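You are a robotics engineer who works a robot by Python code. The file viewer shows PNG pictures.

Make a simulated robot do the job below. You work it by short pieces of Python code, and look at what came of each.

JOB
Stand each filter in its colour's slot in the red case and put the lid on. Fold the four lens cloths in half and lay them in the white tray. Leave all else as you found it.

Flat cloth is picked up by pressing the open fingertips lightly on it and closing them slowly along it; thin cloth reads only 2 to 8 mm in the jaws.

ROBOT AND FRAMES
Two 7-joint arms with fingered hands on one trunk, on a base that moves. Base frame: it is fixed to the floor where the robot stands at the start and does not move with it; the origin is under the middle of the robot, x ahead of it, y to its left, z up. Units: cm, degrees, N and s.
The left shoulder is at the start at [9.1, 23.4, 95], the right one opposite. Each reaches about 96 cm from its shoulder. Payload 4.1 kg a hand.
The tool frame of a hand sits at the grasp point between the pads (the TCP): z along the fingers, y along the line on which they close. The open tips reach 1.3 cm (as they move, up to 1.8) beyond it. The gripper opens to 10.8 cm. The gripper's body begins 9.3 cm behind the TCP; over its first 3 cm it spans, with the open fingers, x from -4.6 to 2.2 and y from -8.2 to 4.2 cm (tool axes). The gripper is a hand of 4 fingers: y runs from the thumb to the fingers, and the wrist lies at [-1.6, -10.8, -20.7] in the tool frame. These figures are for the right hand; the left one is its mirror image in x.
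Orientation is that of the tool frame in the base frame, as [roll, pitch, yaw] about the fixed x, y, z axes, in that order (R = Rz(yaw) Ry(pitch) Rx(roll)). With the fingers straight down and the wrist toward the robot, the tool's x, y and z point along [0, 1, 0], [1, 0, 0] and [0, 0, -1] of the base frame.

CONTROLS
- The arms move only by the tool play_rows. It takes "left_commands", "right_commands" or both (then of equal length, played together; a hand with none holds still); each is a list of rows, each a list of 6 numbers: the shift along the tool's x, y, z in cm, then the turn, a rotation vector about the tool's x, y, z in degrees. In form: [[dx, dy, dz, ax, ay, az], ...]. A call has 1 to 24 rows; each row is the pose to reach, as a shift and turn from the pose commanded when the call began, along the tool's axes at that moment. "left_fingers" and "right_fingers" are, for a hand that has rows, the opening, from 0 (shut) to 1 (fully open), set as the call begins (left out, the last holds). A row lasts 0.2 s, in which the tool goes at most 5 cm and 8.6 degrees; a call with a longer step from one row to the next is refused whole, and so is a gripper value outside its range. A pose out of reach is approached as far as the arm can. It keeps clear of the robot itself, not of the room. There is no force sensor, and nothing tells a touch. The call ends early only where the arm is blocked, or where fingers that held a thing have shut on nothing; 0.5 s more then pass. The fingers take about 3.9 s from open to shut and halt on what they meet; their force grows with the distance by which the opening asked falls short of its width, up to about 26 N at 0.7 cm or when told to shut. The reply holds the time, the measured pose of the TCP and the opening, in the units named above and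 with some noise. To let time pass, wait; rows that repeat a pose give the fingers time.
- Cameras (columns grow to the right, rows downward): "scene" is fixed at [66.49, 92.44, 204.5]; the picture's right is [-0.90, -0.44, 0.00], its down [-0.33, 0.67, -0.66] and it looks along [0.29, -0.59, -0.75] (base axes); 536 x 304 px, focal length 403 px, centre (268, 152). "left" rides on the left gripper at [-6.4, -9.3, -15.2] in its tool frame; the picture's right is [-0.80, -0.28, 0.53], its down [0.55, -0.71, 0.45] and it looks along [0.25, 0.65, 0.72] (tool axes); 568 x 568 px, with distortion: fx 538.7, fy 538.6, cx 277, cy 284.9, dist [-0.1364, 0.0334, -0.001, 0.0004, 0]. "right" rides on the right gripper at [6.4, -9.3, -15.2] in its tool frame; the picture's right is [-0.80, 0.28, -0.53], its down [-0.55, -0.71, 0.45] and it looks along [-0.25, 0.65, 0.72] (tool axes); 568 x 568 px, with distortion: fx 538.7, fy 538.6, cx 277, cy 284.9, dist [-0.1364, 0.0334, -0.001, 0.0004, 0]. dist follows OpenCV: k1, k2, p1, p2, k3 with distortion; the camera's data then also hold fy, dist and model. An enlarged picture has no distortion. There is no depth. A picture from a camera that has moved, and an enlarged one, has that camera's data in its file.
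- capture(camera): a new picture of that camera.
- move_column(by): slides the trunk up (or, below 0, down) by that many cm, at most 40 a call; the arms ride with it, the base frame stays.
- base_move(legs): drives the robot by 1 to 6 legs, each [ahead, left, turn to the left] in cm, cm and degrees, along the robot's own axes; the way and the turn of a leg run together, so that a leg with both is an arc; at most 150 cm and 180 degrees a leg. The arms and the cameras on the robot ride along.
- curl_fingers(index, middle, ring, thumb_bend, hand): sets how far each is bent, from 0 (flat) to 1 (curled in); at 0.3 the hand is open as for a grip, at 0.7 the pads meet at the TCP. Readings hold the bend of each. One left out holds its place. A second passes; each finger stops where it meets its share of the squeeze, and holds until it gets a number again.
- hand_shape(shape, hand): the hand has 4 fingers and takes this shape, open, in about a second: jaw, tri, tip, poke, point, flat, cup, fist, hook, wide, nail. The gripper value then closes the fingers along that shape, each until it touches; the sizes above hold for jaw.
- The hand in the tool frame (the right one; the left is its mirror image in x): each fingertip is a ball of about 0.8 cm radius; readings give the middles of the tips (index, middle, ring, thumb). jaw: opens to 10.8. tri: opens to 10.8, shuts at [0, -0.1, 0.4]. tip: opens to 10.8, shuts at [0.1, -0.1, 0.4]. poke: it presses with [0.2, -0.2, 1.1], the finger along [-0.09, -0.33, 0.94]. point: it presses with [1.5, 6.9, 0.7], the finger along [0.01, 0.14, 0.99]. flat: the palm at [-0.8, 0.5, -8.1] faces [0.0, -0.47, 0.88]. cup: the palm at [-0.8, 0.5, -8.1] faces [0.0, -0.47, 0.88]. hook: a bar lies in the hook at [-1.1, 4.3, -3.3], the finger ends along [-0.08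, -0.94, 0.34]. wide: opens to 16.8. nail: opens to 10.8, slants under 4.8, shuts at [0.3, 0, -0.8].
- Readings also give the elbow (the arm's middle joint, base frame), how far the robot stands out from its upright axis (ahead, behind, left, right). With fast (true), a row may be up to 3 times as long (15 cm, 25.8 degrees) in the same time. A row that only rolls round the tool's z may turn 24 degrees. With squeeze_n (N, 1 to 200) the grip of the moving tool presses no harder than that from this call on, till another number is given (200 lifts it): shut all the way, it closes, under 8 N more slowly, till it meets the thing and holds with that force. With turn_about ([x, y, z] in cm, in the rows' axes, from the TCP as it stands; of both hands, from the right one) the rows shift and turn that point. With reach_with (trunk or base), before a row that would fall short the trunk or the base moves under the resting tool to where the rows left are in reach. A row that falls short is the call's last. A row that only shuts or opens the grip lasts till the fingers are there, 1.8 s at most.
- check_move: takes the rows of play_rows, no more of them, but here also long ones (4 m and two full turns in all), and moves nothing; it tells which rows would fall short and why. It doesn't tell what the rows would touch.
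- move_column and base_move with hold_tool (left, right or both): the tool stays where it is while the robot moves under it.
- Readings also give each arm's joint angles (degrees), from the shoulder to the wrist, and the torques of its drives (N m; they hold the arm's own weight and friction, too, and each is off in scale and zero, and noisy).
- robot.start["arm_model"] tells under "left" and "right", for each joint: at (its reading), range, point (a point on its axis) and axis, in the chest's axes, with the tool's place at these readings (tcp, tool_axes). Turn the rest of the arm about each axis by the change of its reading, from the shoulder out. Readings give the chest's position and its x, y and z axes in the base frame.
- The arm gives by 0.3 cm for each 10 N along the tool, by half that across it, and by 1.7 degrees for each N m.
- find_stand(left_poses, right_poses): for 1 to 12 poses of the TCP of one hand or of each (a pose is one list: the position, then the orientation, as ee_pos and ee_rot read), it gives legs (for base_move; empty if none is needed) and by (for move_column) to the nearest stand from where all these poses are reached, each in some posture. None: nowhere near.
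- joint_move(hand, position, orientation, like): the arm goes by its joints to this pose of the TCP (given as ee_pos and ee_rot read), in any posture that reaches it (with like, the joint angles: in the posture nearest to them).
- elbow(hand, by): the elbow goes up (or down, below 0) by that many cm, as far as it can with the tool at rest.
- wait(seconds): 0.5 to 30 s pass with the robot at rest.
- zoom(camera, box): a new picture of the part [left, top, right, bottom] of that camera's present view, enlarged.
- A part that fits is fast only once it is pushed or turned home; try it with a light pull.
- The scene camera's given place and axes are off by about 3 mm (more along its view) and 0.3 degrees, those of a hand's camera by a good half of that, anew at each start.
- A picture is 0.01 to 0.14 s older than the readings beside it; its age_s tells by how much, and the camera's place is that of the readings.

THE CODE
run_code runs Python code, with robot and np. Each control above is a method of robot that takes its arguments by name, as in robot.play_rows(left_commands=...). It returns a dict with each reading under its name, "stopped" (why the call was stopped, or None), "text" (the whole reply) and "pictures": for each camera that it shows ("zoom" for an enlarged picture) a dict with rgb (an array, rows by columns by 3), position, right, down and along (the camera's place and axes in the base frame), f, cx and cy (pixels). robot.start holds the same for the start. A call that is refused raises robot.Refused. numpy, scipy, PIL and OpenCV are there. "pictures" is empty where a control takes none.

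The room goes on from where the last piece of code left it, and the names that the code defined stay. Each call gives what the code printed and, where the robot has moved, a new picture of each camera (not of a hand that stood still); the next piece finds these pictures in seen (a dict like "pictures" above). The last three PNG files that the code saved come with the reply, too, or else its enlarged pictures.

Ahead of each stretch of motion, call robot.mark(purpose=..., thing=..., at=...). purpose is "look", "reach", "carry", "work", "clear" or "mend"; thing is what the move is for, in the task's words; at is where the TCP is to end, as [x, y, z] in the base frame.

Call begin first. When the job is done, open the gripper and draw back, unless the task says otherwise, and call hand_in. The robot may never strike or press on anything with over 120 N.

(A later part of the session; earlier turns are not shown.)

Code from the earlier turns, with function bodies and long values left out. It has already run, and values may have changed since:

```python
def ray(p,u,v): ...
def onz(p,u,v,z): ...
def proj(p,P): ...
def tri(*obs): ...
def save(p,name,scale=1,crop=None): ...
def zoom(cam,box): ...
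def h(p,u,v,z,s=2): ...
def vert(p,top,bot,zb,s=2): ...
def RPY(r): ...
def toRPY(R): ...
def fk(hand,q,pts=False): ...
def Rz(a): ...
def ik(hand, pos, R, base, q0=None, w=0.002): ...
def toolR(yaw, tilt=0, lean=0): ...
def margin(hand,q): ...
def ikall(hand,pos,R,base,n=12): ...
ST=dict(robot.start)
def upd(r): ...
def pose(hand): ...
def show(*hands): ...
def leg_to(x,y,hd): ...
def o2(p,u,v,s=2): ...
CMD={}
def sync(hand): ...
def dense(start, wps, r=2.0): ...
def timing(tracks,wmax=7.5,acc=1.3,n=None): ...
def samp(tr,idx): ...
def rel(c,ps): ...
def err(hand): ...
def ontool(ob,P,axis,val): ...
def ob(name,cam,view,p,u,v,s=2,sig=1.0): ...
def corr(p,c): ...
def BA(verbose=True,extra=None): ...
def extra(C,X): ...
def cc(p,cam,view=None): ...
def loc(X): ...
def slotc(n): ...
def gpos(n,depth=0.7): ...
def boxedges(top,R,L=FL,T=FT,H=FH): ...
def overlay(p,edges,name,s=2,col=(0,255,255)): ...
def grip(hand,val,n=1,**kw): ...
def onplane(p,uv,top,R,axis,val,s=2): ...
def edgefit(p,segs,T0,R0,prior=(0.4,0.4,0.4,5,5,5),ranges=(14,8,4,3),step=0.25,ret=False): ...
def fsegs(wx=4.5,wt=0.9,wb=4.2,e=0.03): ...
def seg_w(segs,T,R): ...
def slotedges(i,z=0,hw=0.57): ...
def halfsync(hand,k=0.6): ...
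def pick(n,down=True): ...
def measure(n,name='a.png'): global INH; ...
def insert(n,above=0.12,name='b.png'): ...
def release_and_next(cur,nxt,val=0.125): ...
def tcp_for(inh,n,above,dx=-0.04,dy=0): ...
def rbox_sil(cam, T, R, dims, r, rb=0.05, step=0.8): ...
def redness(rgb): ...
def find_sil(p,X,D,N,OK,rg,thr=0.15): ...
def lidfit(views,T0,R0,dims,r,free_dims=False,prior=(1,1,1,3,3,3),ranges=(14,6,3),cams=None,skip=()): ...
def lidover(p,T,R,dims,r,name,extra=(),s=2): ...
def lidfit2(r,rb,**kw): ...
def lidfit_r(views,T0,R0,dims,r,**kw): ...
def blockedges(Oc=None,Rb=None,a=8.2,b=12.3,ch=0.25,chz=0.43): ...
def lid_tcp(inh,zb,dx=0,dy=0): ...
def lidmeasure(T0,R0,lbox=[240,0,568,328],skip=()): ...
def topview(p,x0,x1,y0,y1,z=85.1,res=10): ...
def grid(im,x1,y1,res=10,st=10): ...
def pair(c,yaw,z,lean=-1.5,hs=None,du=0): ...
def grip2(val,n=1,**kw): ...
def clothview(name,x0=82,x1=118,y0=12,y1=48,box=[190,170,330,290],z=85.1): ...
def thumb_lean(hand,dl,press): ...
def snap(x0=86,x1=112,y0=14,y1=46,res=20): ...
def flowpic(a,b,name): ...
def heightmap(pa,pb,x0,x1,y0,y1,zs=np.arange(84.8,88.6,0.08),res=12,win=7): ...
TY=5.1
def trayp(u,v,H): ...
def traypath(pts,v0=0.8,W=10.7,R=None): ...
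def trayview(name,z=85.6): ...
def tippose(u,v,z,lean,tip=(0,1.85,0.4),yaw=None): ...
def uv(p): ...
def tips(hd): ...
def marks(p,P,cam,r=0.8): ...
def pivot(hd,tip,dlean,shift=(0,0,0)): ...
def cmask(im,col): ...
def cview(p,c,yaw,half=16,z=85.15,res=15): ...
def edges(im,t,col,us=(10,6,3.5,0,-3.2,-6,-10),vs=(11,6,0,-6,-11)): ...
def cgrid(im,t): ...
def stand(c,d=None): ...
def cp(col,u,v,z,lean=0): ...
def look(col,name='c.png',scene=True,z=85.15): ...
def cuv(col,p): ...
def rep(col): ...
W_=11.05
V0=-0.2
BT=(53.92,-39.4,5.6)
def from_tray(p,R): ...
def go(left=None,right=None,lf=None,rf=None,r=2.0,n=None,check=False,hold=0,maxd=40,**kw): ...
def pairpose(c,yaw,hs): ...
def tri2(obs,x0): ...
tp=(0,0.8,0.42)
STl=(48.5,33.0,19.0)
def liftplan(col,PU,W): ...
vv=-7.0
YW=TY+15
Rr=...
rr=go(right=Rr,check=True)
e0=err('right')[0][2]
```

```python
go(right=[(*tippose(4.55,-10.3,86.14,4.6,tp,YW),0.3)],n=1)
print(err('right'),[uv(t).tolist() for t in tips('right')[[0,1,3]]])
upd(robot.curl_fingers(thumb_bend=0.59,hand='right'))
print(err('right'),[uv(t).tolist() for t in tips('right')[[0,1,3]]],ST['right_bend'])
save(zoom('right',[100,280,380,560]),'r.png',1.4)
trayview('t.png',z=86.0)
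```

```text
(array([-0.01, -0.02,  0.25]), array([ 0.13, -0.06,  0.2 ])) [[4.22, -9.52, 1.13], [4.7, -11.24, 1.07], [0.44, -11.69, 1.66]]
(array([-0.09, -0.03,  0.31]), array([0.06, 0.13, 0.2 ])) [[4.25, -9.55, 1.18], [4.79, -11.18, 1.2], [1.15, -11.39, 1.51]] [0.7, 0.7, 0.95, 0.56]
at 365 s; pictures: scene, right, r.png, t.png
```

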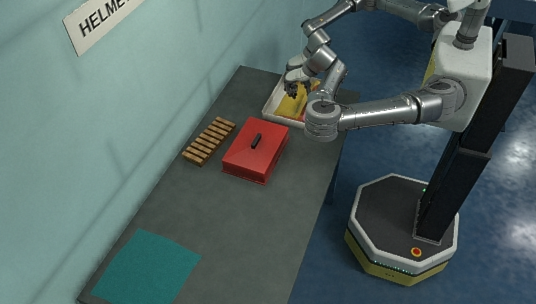

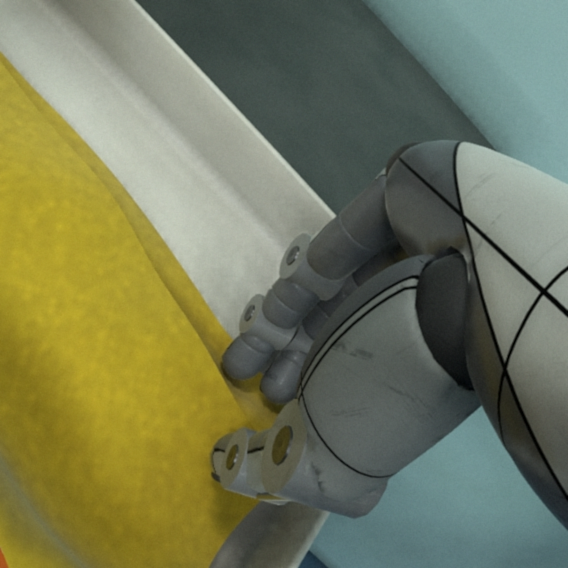

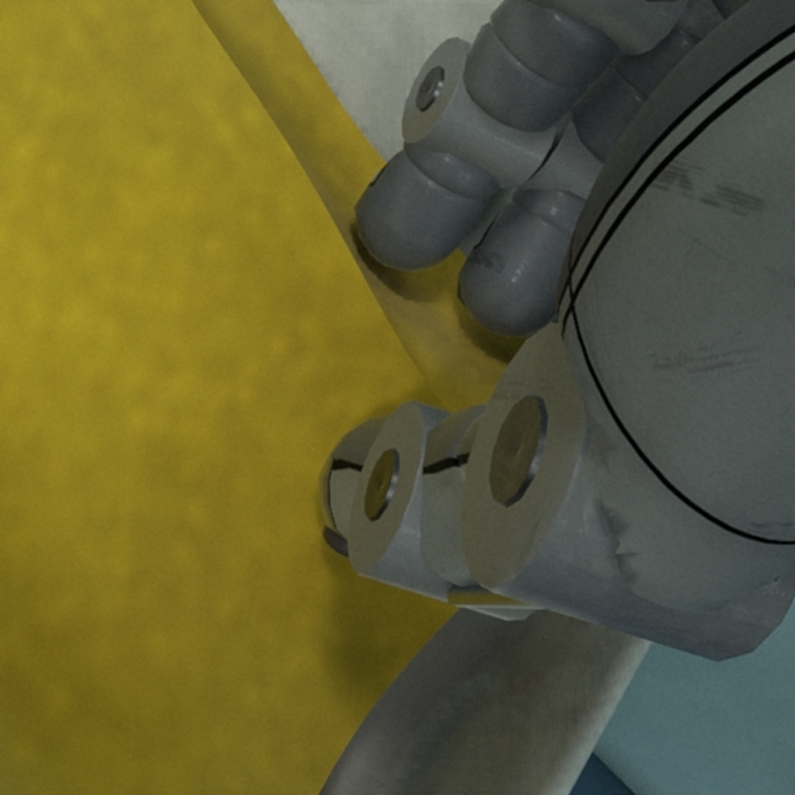

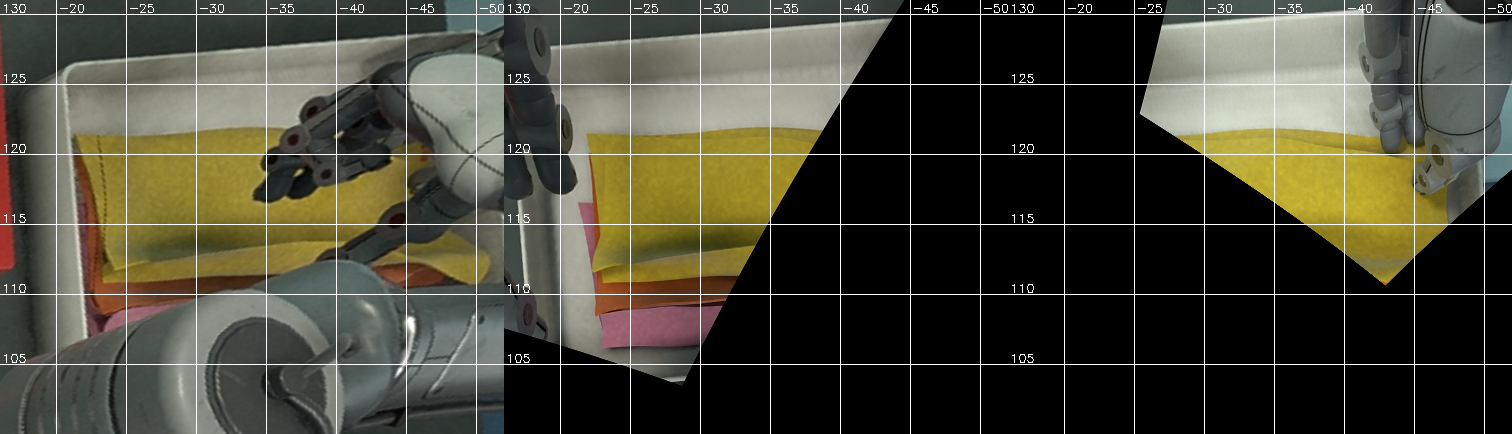

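```python
go(right=[(*tippose(4.55,-10.3,86.12,9.0,tp,YW),0.3)],n=1)
print(err('right'),[uv(t).tolist() for t in tips('right')[[0,1,3]]])
save(zoom('right',[100,280,380,560]),'r0.png',1.2)
upd(robot.curl_fingers(thumb_bend=0.64,hand='right'))
print(err('right'),[uv(t).tolist() for t in tips('right')[[0,1,3]]],ST['right_bend'])
save(zoom('right',[100,280,380,560]),'r.png',1.2)
trayview('t.png',z=86.0)
```

```text
(array([ 0.  , -0.02,  0.19]), array([0.32, 0.01, 0.3 ])) [[4.16, -9.51, 1.06], [4.69, -11.13, 1.05], [1.46, -11.38, 1.66]]
(array([-0.04, -0.03,  0.24]), array([0.32, 0.01, 0.3 ])) [[4.38, -9.49, 1.14], [4.77, -11.17, 1.03], [1.81, -11.15, 1.57]] [0.7, 0.7, 0.95, 0.62]
at 367 s; pictures: scene, right, r0.png, r.png, t.png
```

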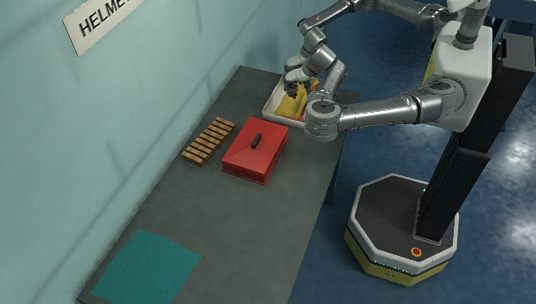

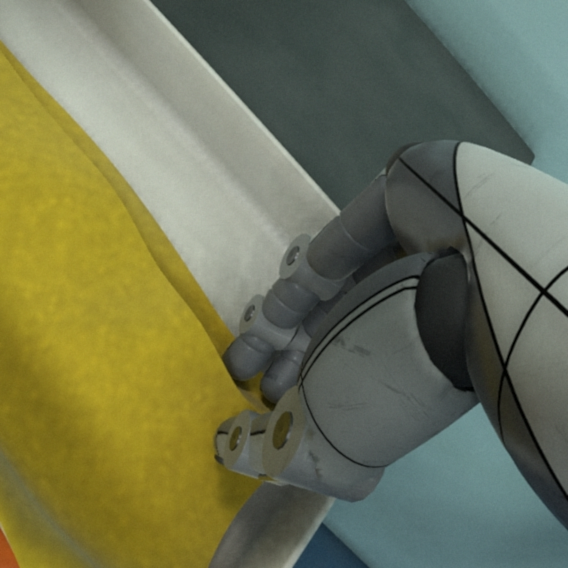

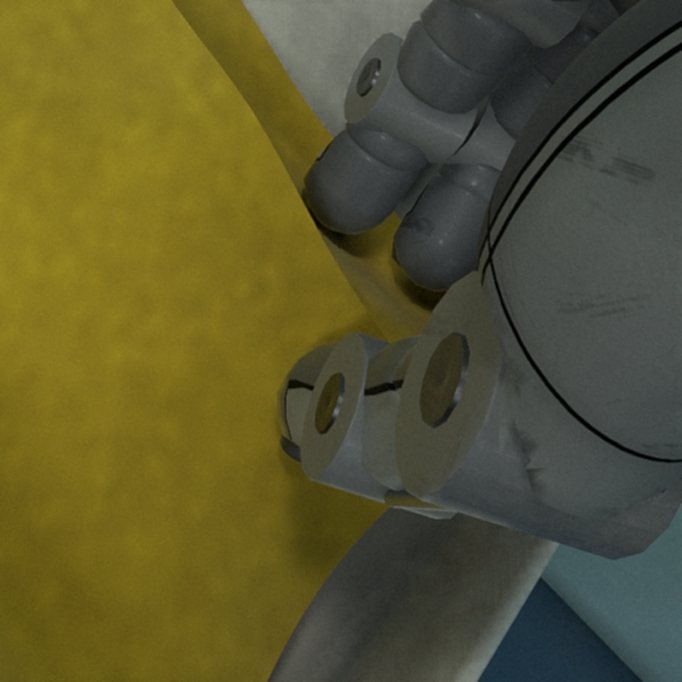

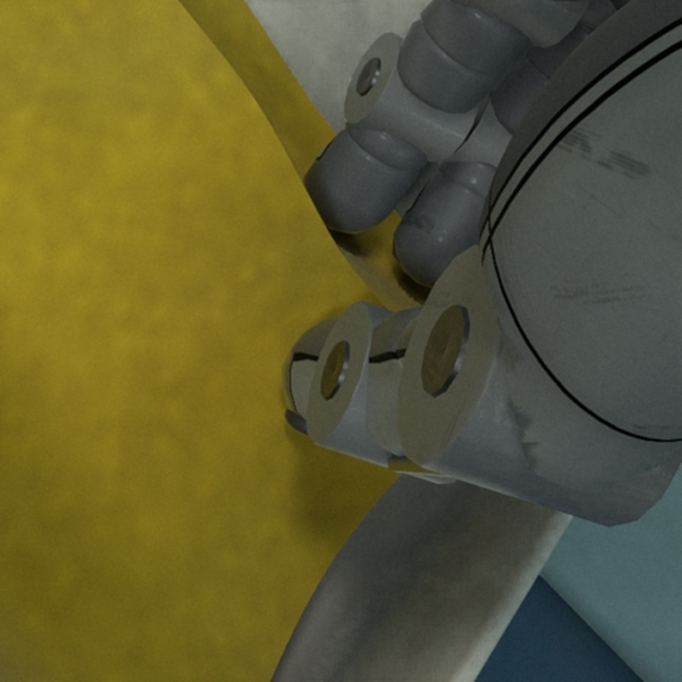

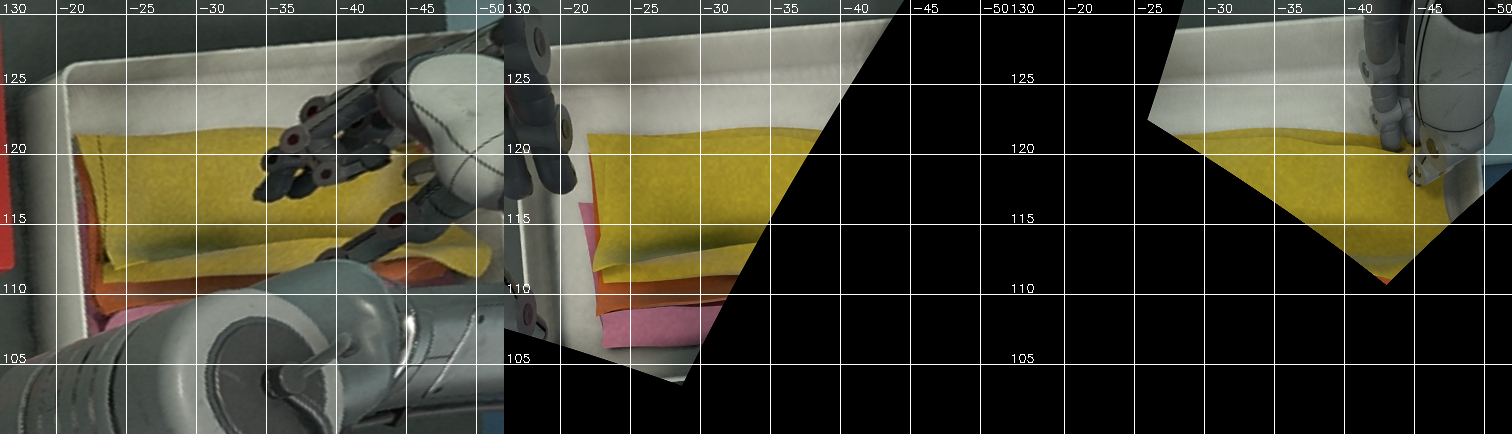

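```python
Rr=[(*tippose(4.55,-10.3,87.4,14,tp,YW),0.5,0.3),(*tippose(4.0,-10.4,91,10,tp,YW),1.4,1.0),(trayp(-3,V0-W_,13),toolR(90+TY,0,5),2.2)]
robot.mark(purpose='clear',thing='yellow lens cloth',at=[float(x) for x in Rr[-1][0]])
go(right=Rr)
trayview('t.png',z=86.0)
save(zoom('right',[0,260,300,560]),'r.png',1.4)
```

```text
at 370 s; pictures: scene, right, t.png, r.png
```

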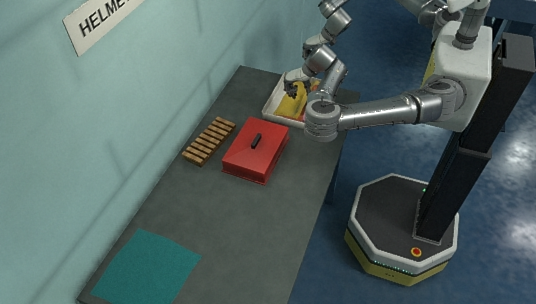

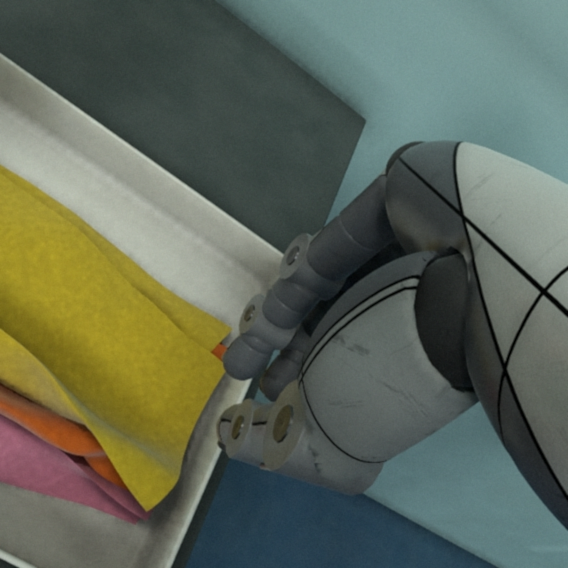

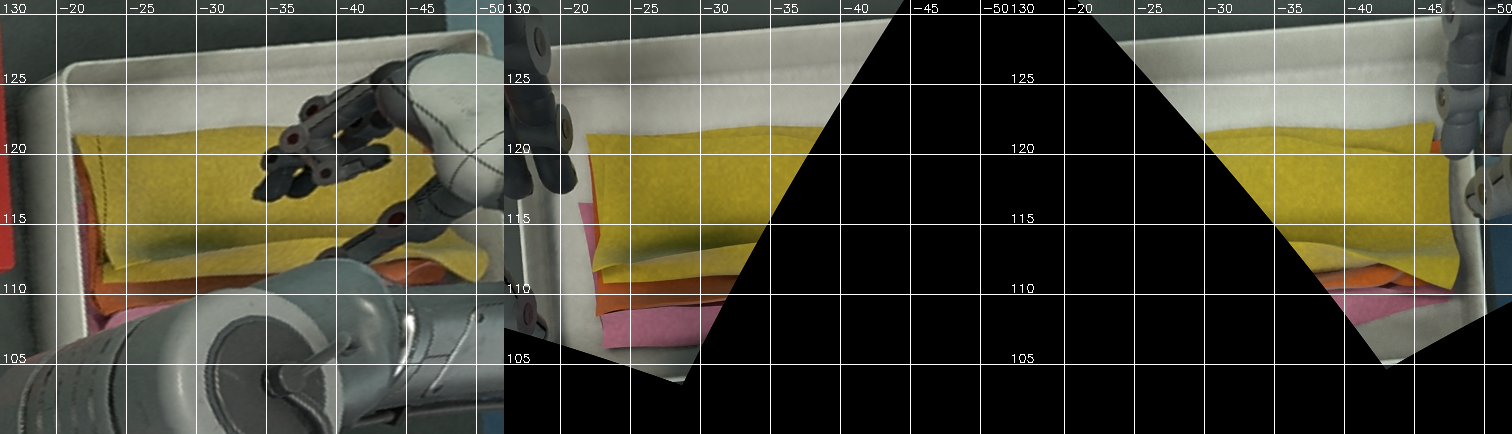

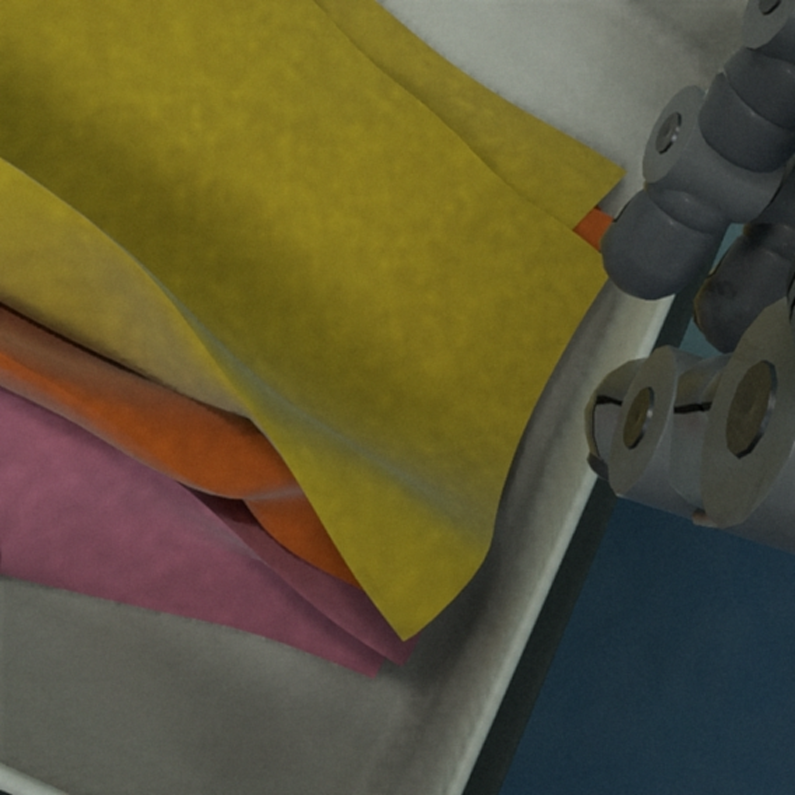

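```python
col='teal'
robot.mark(purpose='reach',thing='teal lens cloth',at=[float(x) for x in cp(col,1.9,-11,86.1)[0]])
for hd in('left','right'): upd(robot.curl_fingers(index=0.7,middle=0.7,thumb_bend=0.38,hand=hd))
r=upd(robot.base_move(legs=[leg_to(*STl)]));print(r['stopped'])
sync('left');sync('right');show('left','right');print(cuv(col,CMD['left'][0]),cuv(col,CMD['right'][0]))
look(col)
```

```text
None
left [100.92, 62.53, 98.4] [-175.0, -0.2, 108.4] gap 4.61 tips [[-0.86, 0.83, 0.35], [0.97, 0.82, 0.38], [2.69, -0.75, -6.64], [0.57, -5.12, 0.29]] q [80.3, 56.8, -79.1, 129.9, 54.9, -82.1, 93.8] el [72.3, 89.5, 122.0]
right [107.82, 41.59, 98.29] [-174.9, -0.1, 108.5] gap 4.5 tips [[0.83, 0.88, 0.33], [-0.91, 0.81, 0.5], [-2.63, -0.69, -5.98], [-0.64, -5.14, 0.34]] q [84.5, 55.7, -73.1, 109.9, -114.9, 78.4, -104.5] el [101.9, 4.2, 124.4]
t 375.9 base [48.9, 32.91, 18.7] chest [49.35, 33.27, 118.19]
[-24.58   3.19  13.4 ] [-18.42 -17.98  13.29]
scene {'u10': (12.2, -12.33), 'u6': (12.0, -12.67), 'u3.5': (11.87, -12.87), 'u0': (10.33, -12.87), 'u-3.2': (8.93, -12.6), 'u-6': (7.67, -12.27), 'u-10': (5.93, -12.07), 'v11': (12.4, 1.47), 'v6': (12.67, -9.87), 'v0': (13.13, -12.0), 'v-6': (12.53, -11.93), 'v-11': (12.4, -12.53)}
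left {'u6': (11.73, -8.8), 'u3.5': (11.87, -12.0), 'u0': (12.2, -12.93), 'u-3.2': (12.33, -12.67), 'u-6': (12.33, -11.6), 'u-10': (10.93, -10.13), 'v11': (6.67, -9.67), 'v6': (5.6, -11.87), 'v0': (7.33, -12.07), 'v-6': (8.2, -12.0), 'v-11': (4.27, -7.73)}
right {'u10': (5.4, -12.33), 'u6': (7.6, -12.73), 'u3.5': (8.4, -12.93), 'u0': (9.53, -13.0), 'u-3.2': (10.6, -12.73), 'u-6': (10.13, -12.4), 'u-10': (4.67, -12.2), 'v11': (-4.33, -5.33), 'v6': (9.53, -9.0), 'v0': (11.47, -12.07), 'v-6': (12.33, -12.0), 'v-11': (12.13, -12.53)}
at 376 s; pictures: scene, right, left, c.png
```

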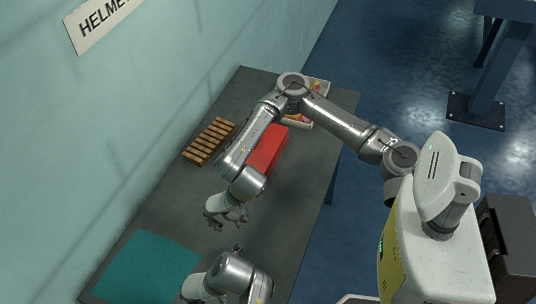

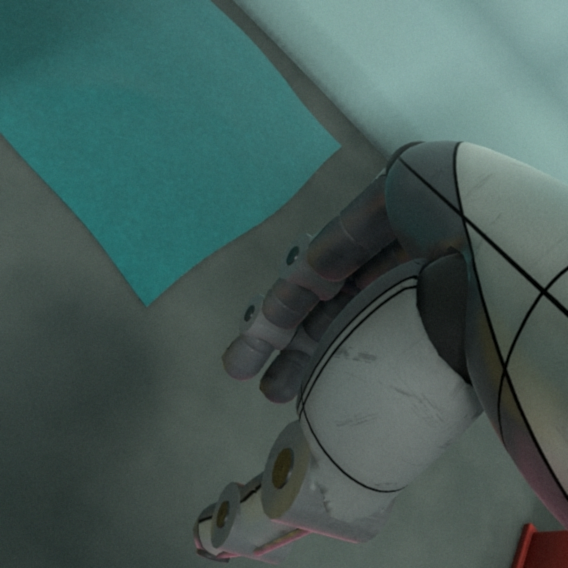

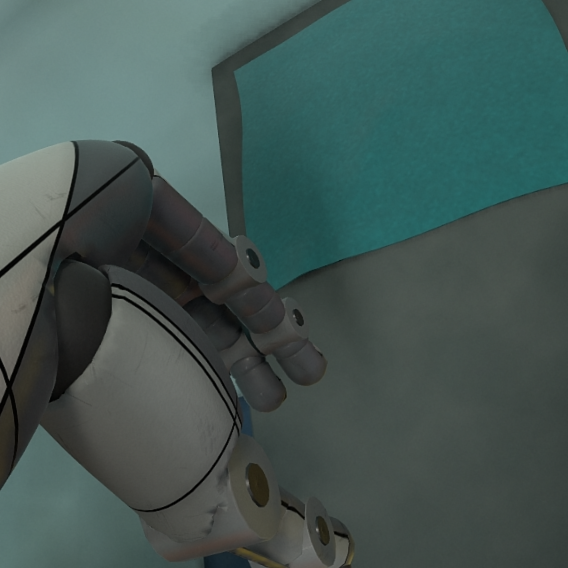

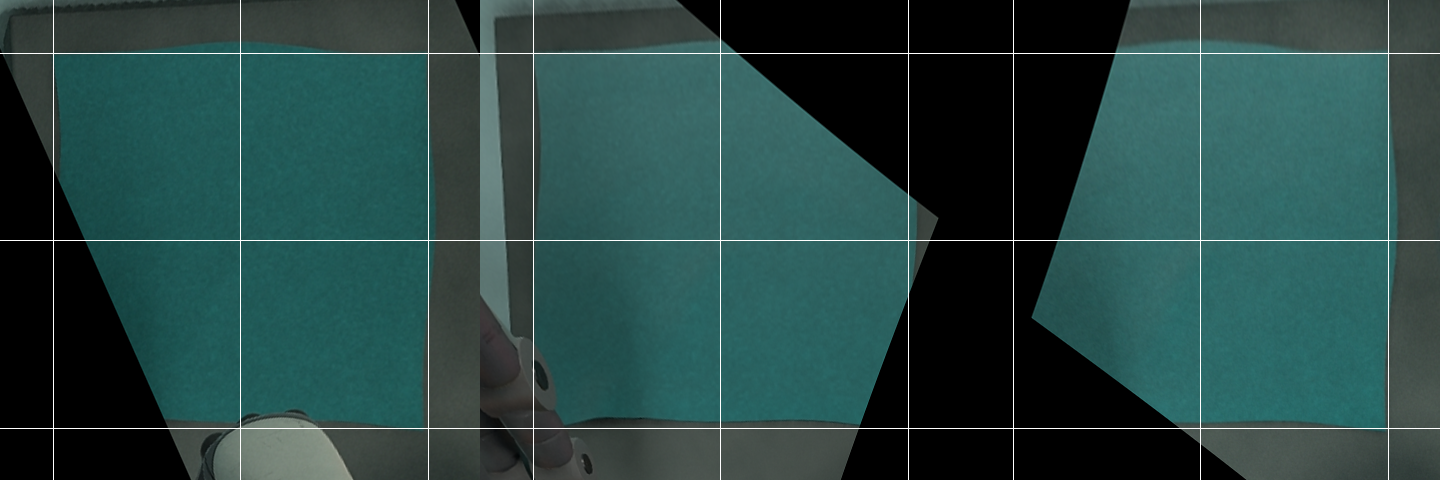

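```python
PU=(1.82,10.85,1.82,-11.2)
L=[(*cp(col,-4,9.3,95.5,2),2.8,3.0),(*cp(col,PU[0],PU[1],89.0,-1.25),1.8,1.0),(*cp(col,PU[0],PU[1],86.9,-1.25),1.0,0.2),(*cp(col,PU[0],PU[1],86.08,-1.25),0.35)]
Rr=[(*cp(col,-2.7,-12.7,95.5,2),2.8,3.0),(*cp(col,PU[2],PU[3],89.0,-1.0),1.8,1.0),(*cp(col,PU[2],PU[3],86.95,-1.0),1.0,0.2),(*cp(col,PU[2],PU[3],86.13,-1.0),0.35)]
rr=go(left=L,right=Rr,check=True)
assert 'every row is in reach' in rr['text']
go(left=L,right=Rr,squeeze_n=26);rep(col);show('left','right')
look(col)
```

```text
separation 21.9 22.05
20 rows; every row is in reach
left fingertips at the last pose, as now bent (base frame): [[127.8, 70.3, 85.7], [127.8, 72.2, 85.7], [126.0, 73.8, 92.6], [121.9, 71.6, 85.6]]
right fingertips at the last pose, as now bent (base frame): [[128.6, 50.0, 85.8], [128.7, 48.3, 85.7], [127.1, 46.4, 92.1], [122.7, 48.3, 85.7]]
left err [0.09 0.02 0.21] [ 0.  -0.  -0.2] bend [0.7, 0.7, 0.99, 0.42] gap 4.57 [[2.75, 10.01, 0.96], [2.6, 11.85, 0.94], [-3.2, 11.46, 0.88]]
right err [0.03 0.04 0.21] [-0.1 -0.   0. ] bend [0.7, 0.69, 0.95, 0.42] gap 4.5 [[2.74, -10.33, 1.02], [2.62, -12.04, 1.01], [-3.28, -11.8, 0.91]]
left [127.13, 71.13, 86.29] [178.7, 0.0, 91.8] gap 4.57 tips [[-0.86, 0.83, 0.35], [0.98, 0.68, 0.37], [2.69, -0.75, -6.64], [0.57, -5.12, 0.29]] q [75.7, 31.3, -81.4, 61.4, 62.4, -43.1, 41.3] el [82.0, 78.4, 112.9]
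right [127.84, 49.11, 86.34] [179.0, 0.1, 92.0] gap 4.5 tips [[0.83, 0.88, 0.33], [-0.88, 0.76, 0.34], [-2.63, -0.69, -5.98], [-0.64, -5.14, 0.34]] q [79.9, 32.7, -78.0, 60.8, -127.0, 64.9, -108.9] el [103.1, 17.7, 116.1]
t 380.3 base [48.91, 32.9, 18.7] chest [49.39, 33.36, 117.91]
scene {'u10': (6.27, -12.33), 'u6': (4.87, -10.73), 'u3.5': (2.6, -9.87), 'u0': (-2.6, -9.6), 'u-3.2': (-1.67, -11.2), 'u-6': (-2.47, -12.27), 'u-10': (0.27, -12.13), 'v11': (12.4, 11.8), 'v6': (12.67, 7.4), 'v0': (13.13, -12.07), 'v-6': (12.53, -11.93), 'v-11': (12.4, -12.53)}
left {'u10': (10.4, -5.6), 'u6': (9.6, -2.6), 'u3.5': (9.53, -0.73), 'u0': (12.4, 1.67), 'u-3.2': (11.0, 3.8), 'u-6': (6.47, 5.6), 'v11': (12.4, -4.0), 'v6': (12.6, -6.2), 'v0': (12.87, 2.4), 'v-6': (11.47, 10.53)}
right {'u10': (4.73, -10.67), 'u6': (1.8, -10.0), 'u3.5': (0.07, -10.0), 'u0': (-2.33, -12.93), 'u-3.2': (-4.4, -11.27), 'u-6': (-6.13, -8.0), 'v6': (12.27, 11.67), 'v0': (13.07, 3.4), 'v-6': (12.53, -5.8), 'v-11': (12.33, -4.67)}
at 380 s; pictures: scene, right, left, c.png
```

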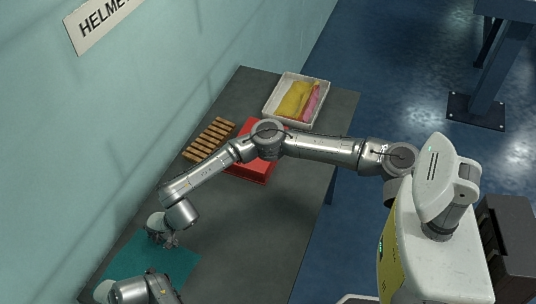

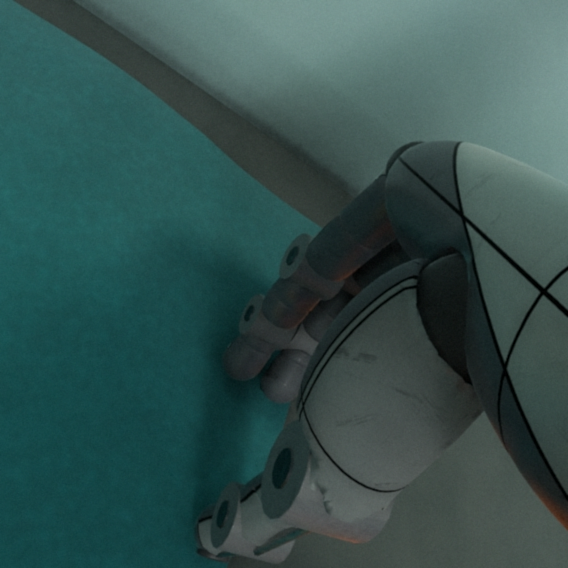

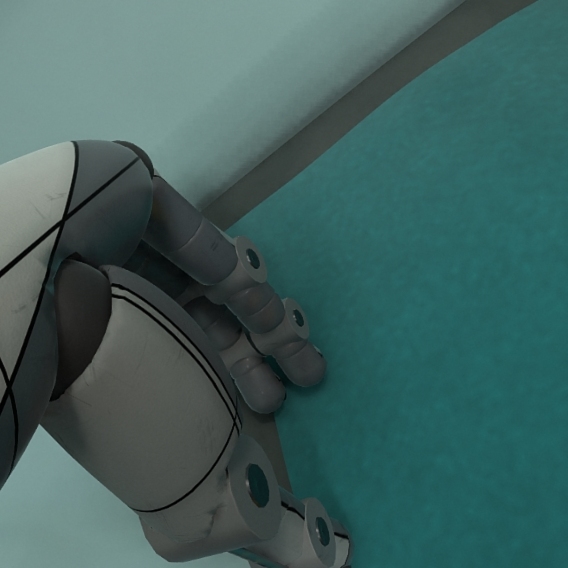

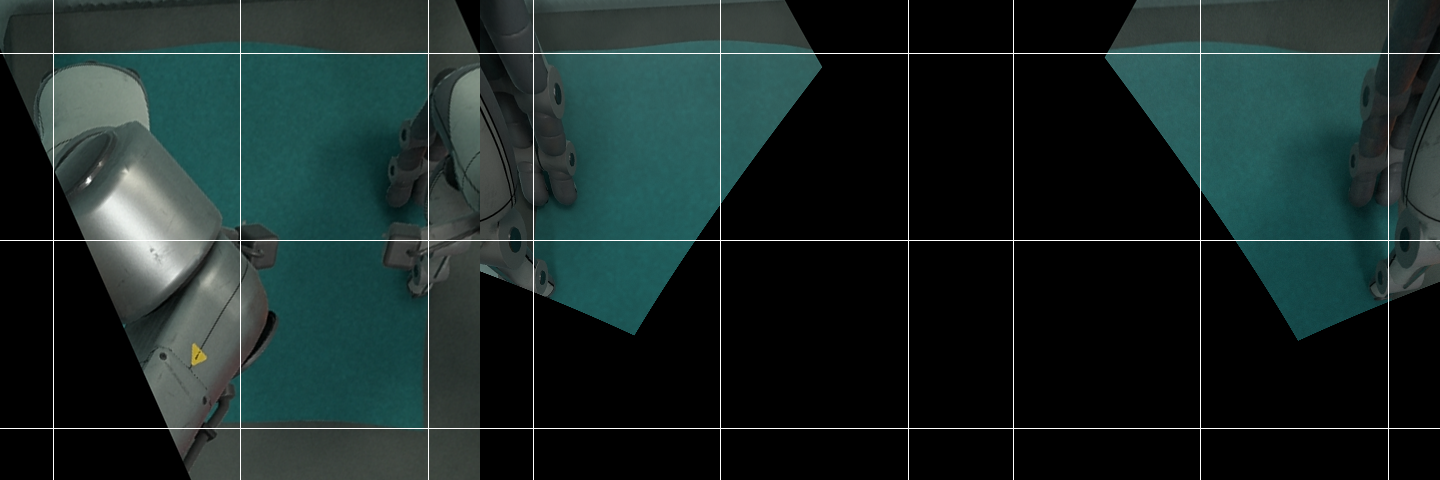

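```python
for hd in('left','right'): upd(robot.curl_fingers(thumb_bend=0.55,hand=hd))
rep(col)
look(col)
```

```text
left err [0.04 0.05 0.23] [ 0.1  0.2 -0.2] bend [0.7, 0.7, 0.99, 0.55] gap 2.59 [[2.7, 10.04, 0.97], [2.55, 11.88, 0.95], [-1.17, 11.19, 0.98]]
right err [0.   0.05 0.24] [-0.1  0.2 -0. ] bend [0.7, 0.69, 0.95, 0.55] gap 2.56 [[2.71, -10.32, 1.05], [2.67, -12.09, 0.87], [-1.28, -11.43, 1.07]]
scene {'u10': (6.27, -12.33), 'u6': (4.8, -10.73), 'u3.5': (2.6, -9.8), 'v11': (12.4, 11.8), 'v6': (12.67, 7.4), 'v0': (13.13, 2.07), 'v-6': (12.53, 0.8), 'v-11': (12.4, 8.07)}
left {'u10': (10.4, -5.6), 'u6': (9.67, -2.6), 'u3.5': (9.6, -0.73), 'v11': (12.4, 11.67), 'v6': (12.6, 2.27), 'v0': (12.93, 2.4), 'v-6': (11.53, 10.53)}
right {'u10': (4.73, -10.67), 'u6': (1.87, -10.0), 'u3.5': (0.07, -10.0), 'u0': (-2.33, -11.53), 'u-3.2': (-4.4, -12.33), 'u-6': (-6.13, -8.07), 'v6': (11.93, 11.67), 'v0': (13.07, 3.4), 'v-6': (12.47, -5.87), 'v-11': (12.27, -4.73)}
at 382 s; pictures: scene, right, left, c.png
```

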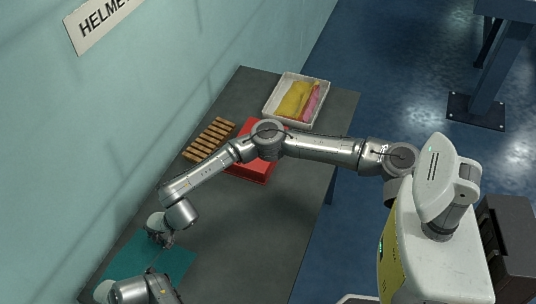

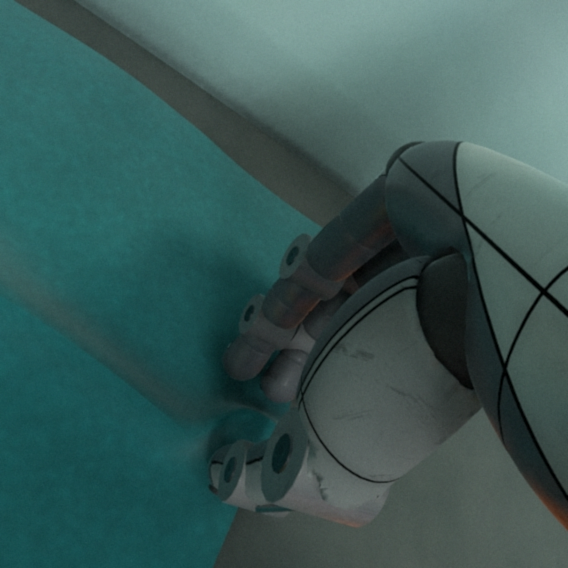

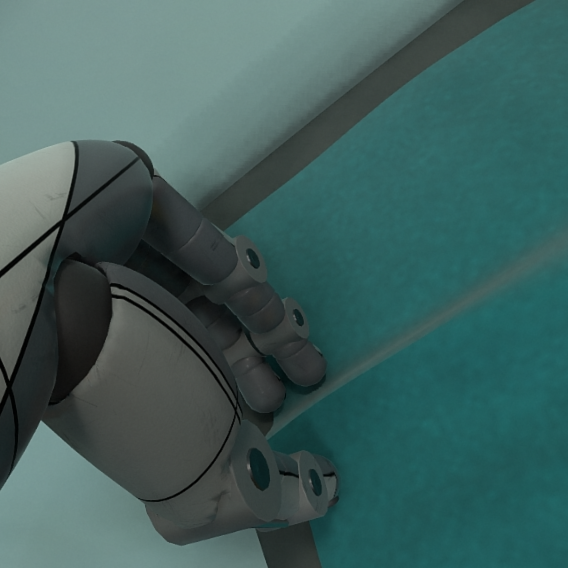

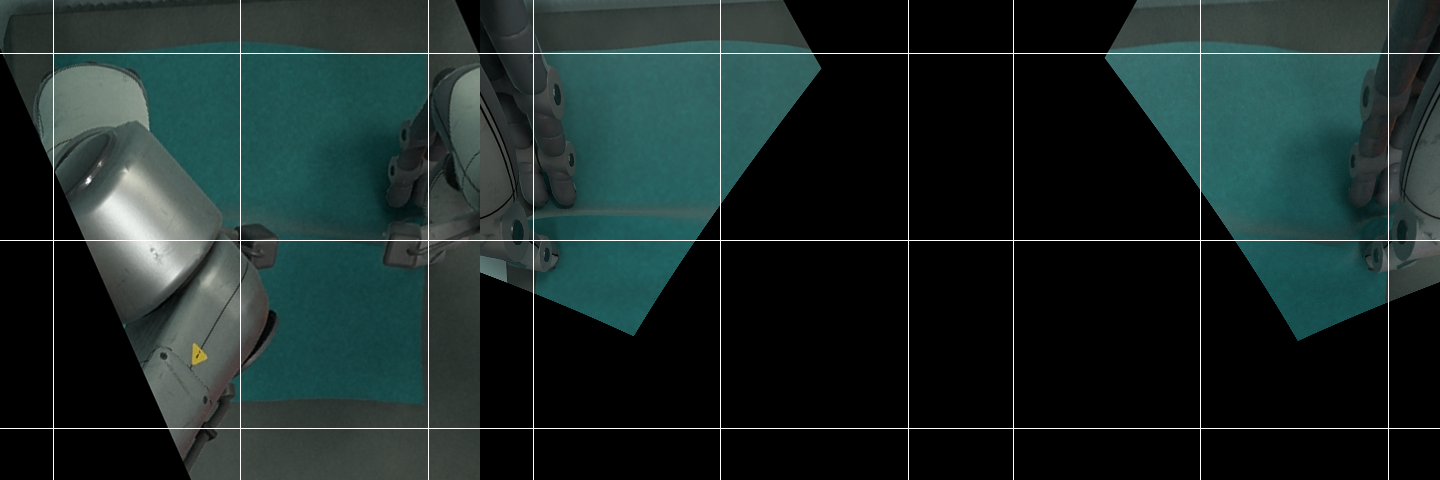

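```python
for hd in('left','right'): upd(robot.curl_fingers(thumb_bend=0.78,hand=hd))
upd(robot.wait(seconds=1.0))
rep(col)
look(col)
L,Rr=liftplan(col,PU,W_)
rr=go(left=L,right=Rr,check=True)
```

```text
left err [-0.01  0.08  0.29] [ 0.  -0.1 -0.2] bend [0.66, 0.68, 0.99, 0.72] gap 0.22 [[2.89, 9.92, 0.88], [2.7, 11.84, 0.89], [1.5, 10.71, 1.31]]
right err [-0.05  0.07  0.25] [-0.2 -0.  -0. ] bend [0.67, 0.68, 0.95, 0.72] gap 0.25 [[2.92, -10.17, 0.92], [2.77, -11.94, 0.93], [1.27, -10.95, 1.26]]
scene {'u10': (6.33, -12.4), 'u6': (5.0, -10.6), 'u3.5': (2.8, -9.2), 'u0': (-2.6, -9.53), 'u-3.2': (-1.53, -11.67), 'u-6': (-2.47, -11.8), 'v11': (12.4, 11.73), 'v6': (12.67, 7.13), 'v0': (13.13, 1.0), 'v-6': (12.53, -8.73), 'v-11': (12.33, -8.87)}
left {'u10': (10.4, -5.6), 'u6': (9.6, -2.6), 'u3.5': (11.07, -0.73), 'u0': (12.13, 1.67), 'u-3.2': (12.2, 3.8), 'u-6': (6.73, 5.53), 'v11': (12.4, -4.13), 'v6': (12.6, -6.33), 'v0': (12.73, 2.4), 'v-6': (11.33, 10.53)}
right {'u10': (4.8, -10.6), 'u6': (1.93, -9.87), 'u3.5': (-0.4, -9.6), 'u0': (-2.27, -12.0), 'u-3.2': (-4.33, -11.87), 'u-6': (-6.07, -8.13), 'v6': (11.93, 11.6), 'v0': (13.0, 3.27), 'v-6': (12.47, -5.93), 'v-11': (12.27, -4.73)}
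[118.28  66.85 107.  ] [125.18  45.86 107.  ]
separation 21.85 22.1
18 rows; every row is in reach
left fingertips at the last pose, as now bent (base frame): [[119.6, 66.3, 106.5], [118.8, 68.1, 106.5], [116.6, 69.3, 113.6], [118.0, 66.7, 106.9]]
right fingertips at the last pose, as now bent (base frame): [[125.9, 47.1, 106.5], [126.4, 45.4, 106.5], [125.4, 43.1, 113.0], [124.6, 46.0, 106.9]]
at 385 s; pictures: scene, right, left, c.png
```

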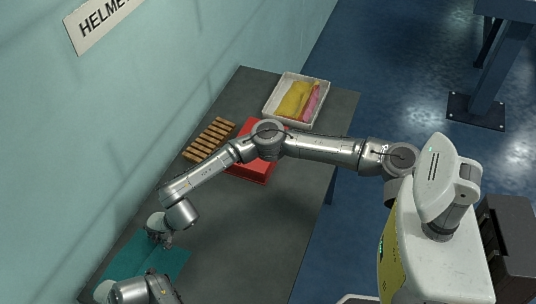

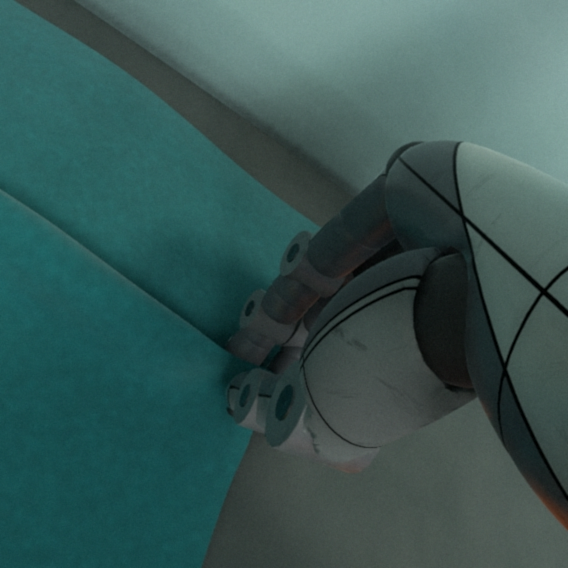

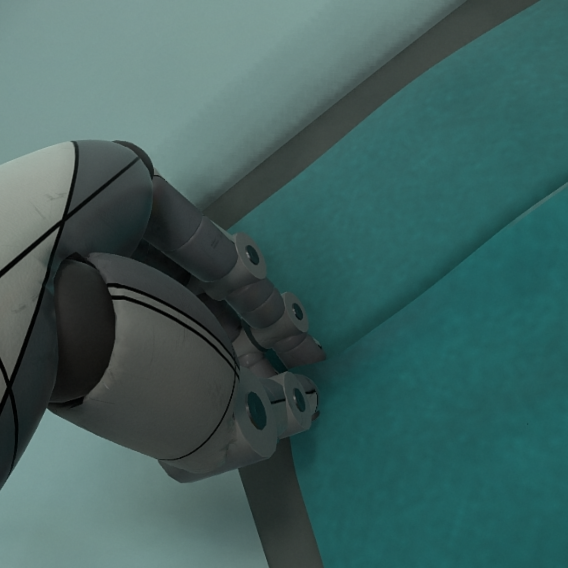

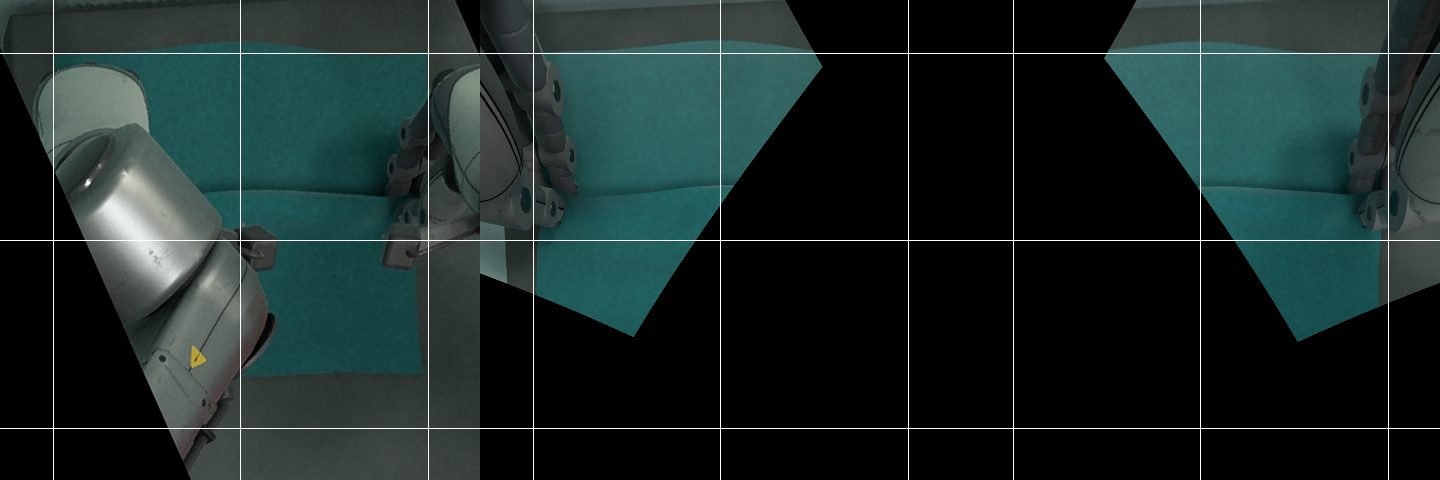

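```python
robot.mark(purpose='carry',thing='teal lens cloth',at=[float(x) for x in trayp(-1,-11,4)])
go(left=L,right=Rr);show('left','right')
save(zoom('scene',[70,150,250,290]),'s0.png',1.8)
```

```text
left [118.23, 66.9, 107.01] [179.9, 0.2, 108.2] gap 0.18 tips [[-0.98, 1.38, 0.6], [0.9, 0.98, 0.47], [2.69, -0.75, -6.64], [-0.28, -0.21, 0.1]] q [90.4, 46.7, -77.6, 95.2, 63.1, -72.8, 72.4] el [78.1, 83.8, 125.7]
right [125.14, 45.86, 107.03] [179.9, 0.1, 108.2] gap 0.14 tips [[0.85, 1.25, 0.51], [-0.9, 1.09, 0.66], [-2.63, -0.69, -5.98], [0.16, -0.24, -0.02]] q [90.6, 48.4, -70.6, 74.5, -109.7, 71.3, -131.2] el [102.6, 9.8, 126.5]
t 389.7 base [48.91, 32.9, 18.7] chest [49.44, 33.37, 117.93]
at 390 s; pictures: scene, right, left, s0.png
```

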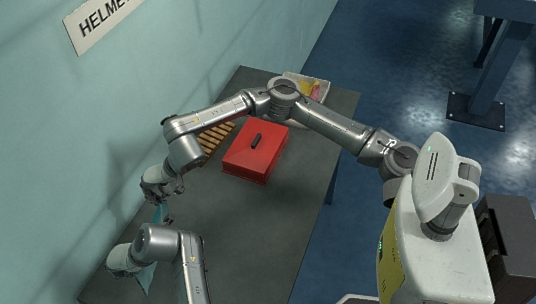

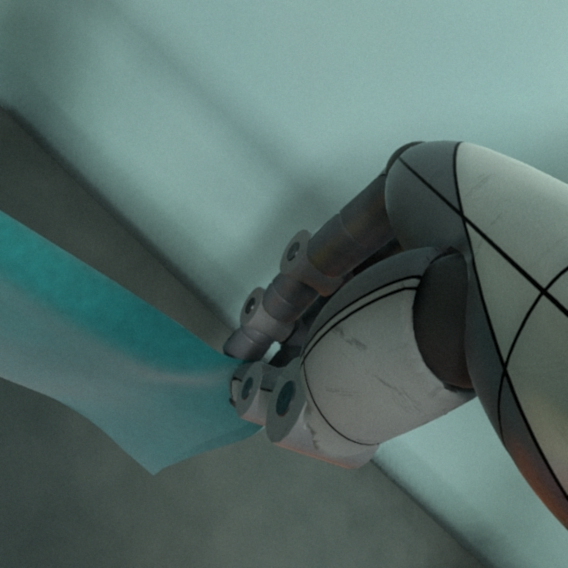

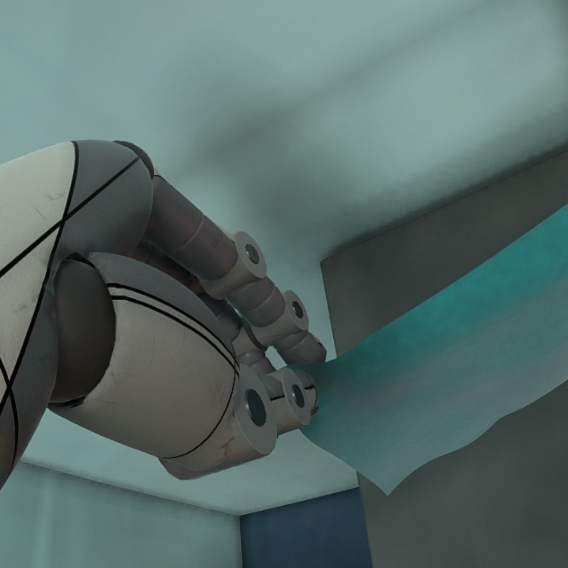

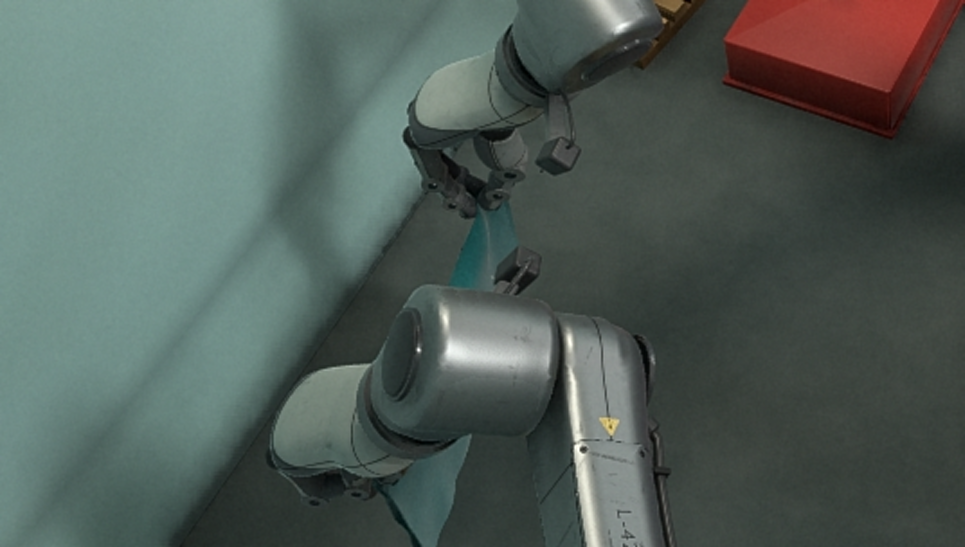

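```python
r=upd(robot.base_move(legs=[leg_to(*BT)]));print(r['stopped'])
sync('left');sync('right');show('left','right');print(uv(CMD['left'][0]),uv(CMD['right'][0]))
save(zoom('scene',[230,30,340,130]),'s0.png',2)
```

```text
None
left [129.93, -23.19, 106.95] [179.9, 0.1, 95.4] gap 0.18 tips [[-0.98, 1.38, 0.6], [0.9, 0.98, 0.47], [2.69, -0.75, -6.64], [-0.28, -0.21, 0.1]] q [90.3, 46.8, -77.7, 95.1, 63.0, -72.7, 72.4] el [94.5, 2.2, 125.7]
right [132.0, -45.26, 106.98] [179.9, 0.0, 95.4] gap 0.14 tips [[0.85, 1.25, 0.51], [-0.9, 1.09, 0.66], [-2.63, -0.69, -5.98], [0.16, -0.24, -0.02]] q [90.6, 48.4, -70.6, 74.4, -109.7, 71.3, -131.2] el [102.1, -75.31, 126.5]
t 394.0 base [55.24, -40.25, 6.0] chest [55.41, -40.77, 117.93]
[15.15  9.65 21.65] [ 15.25 -12.51  21.68]
at 395 s; pictures: scene, right, left, s0.png
```

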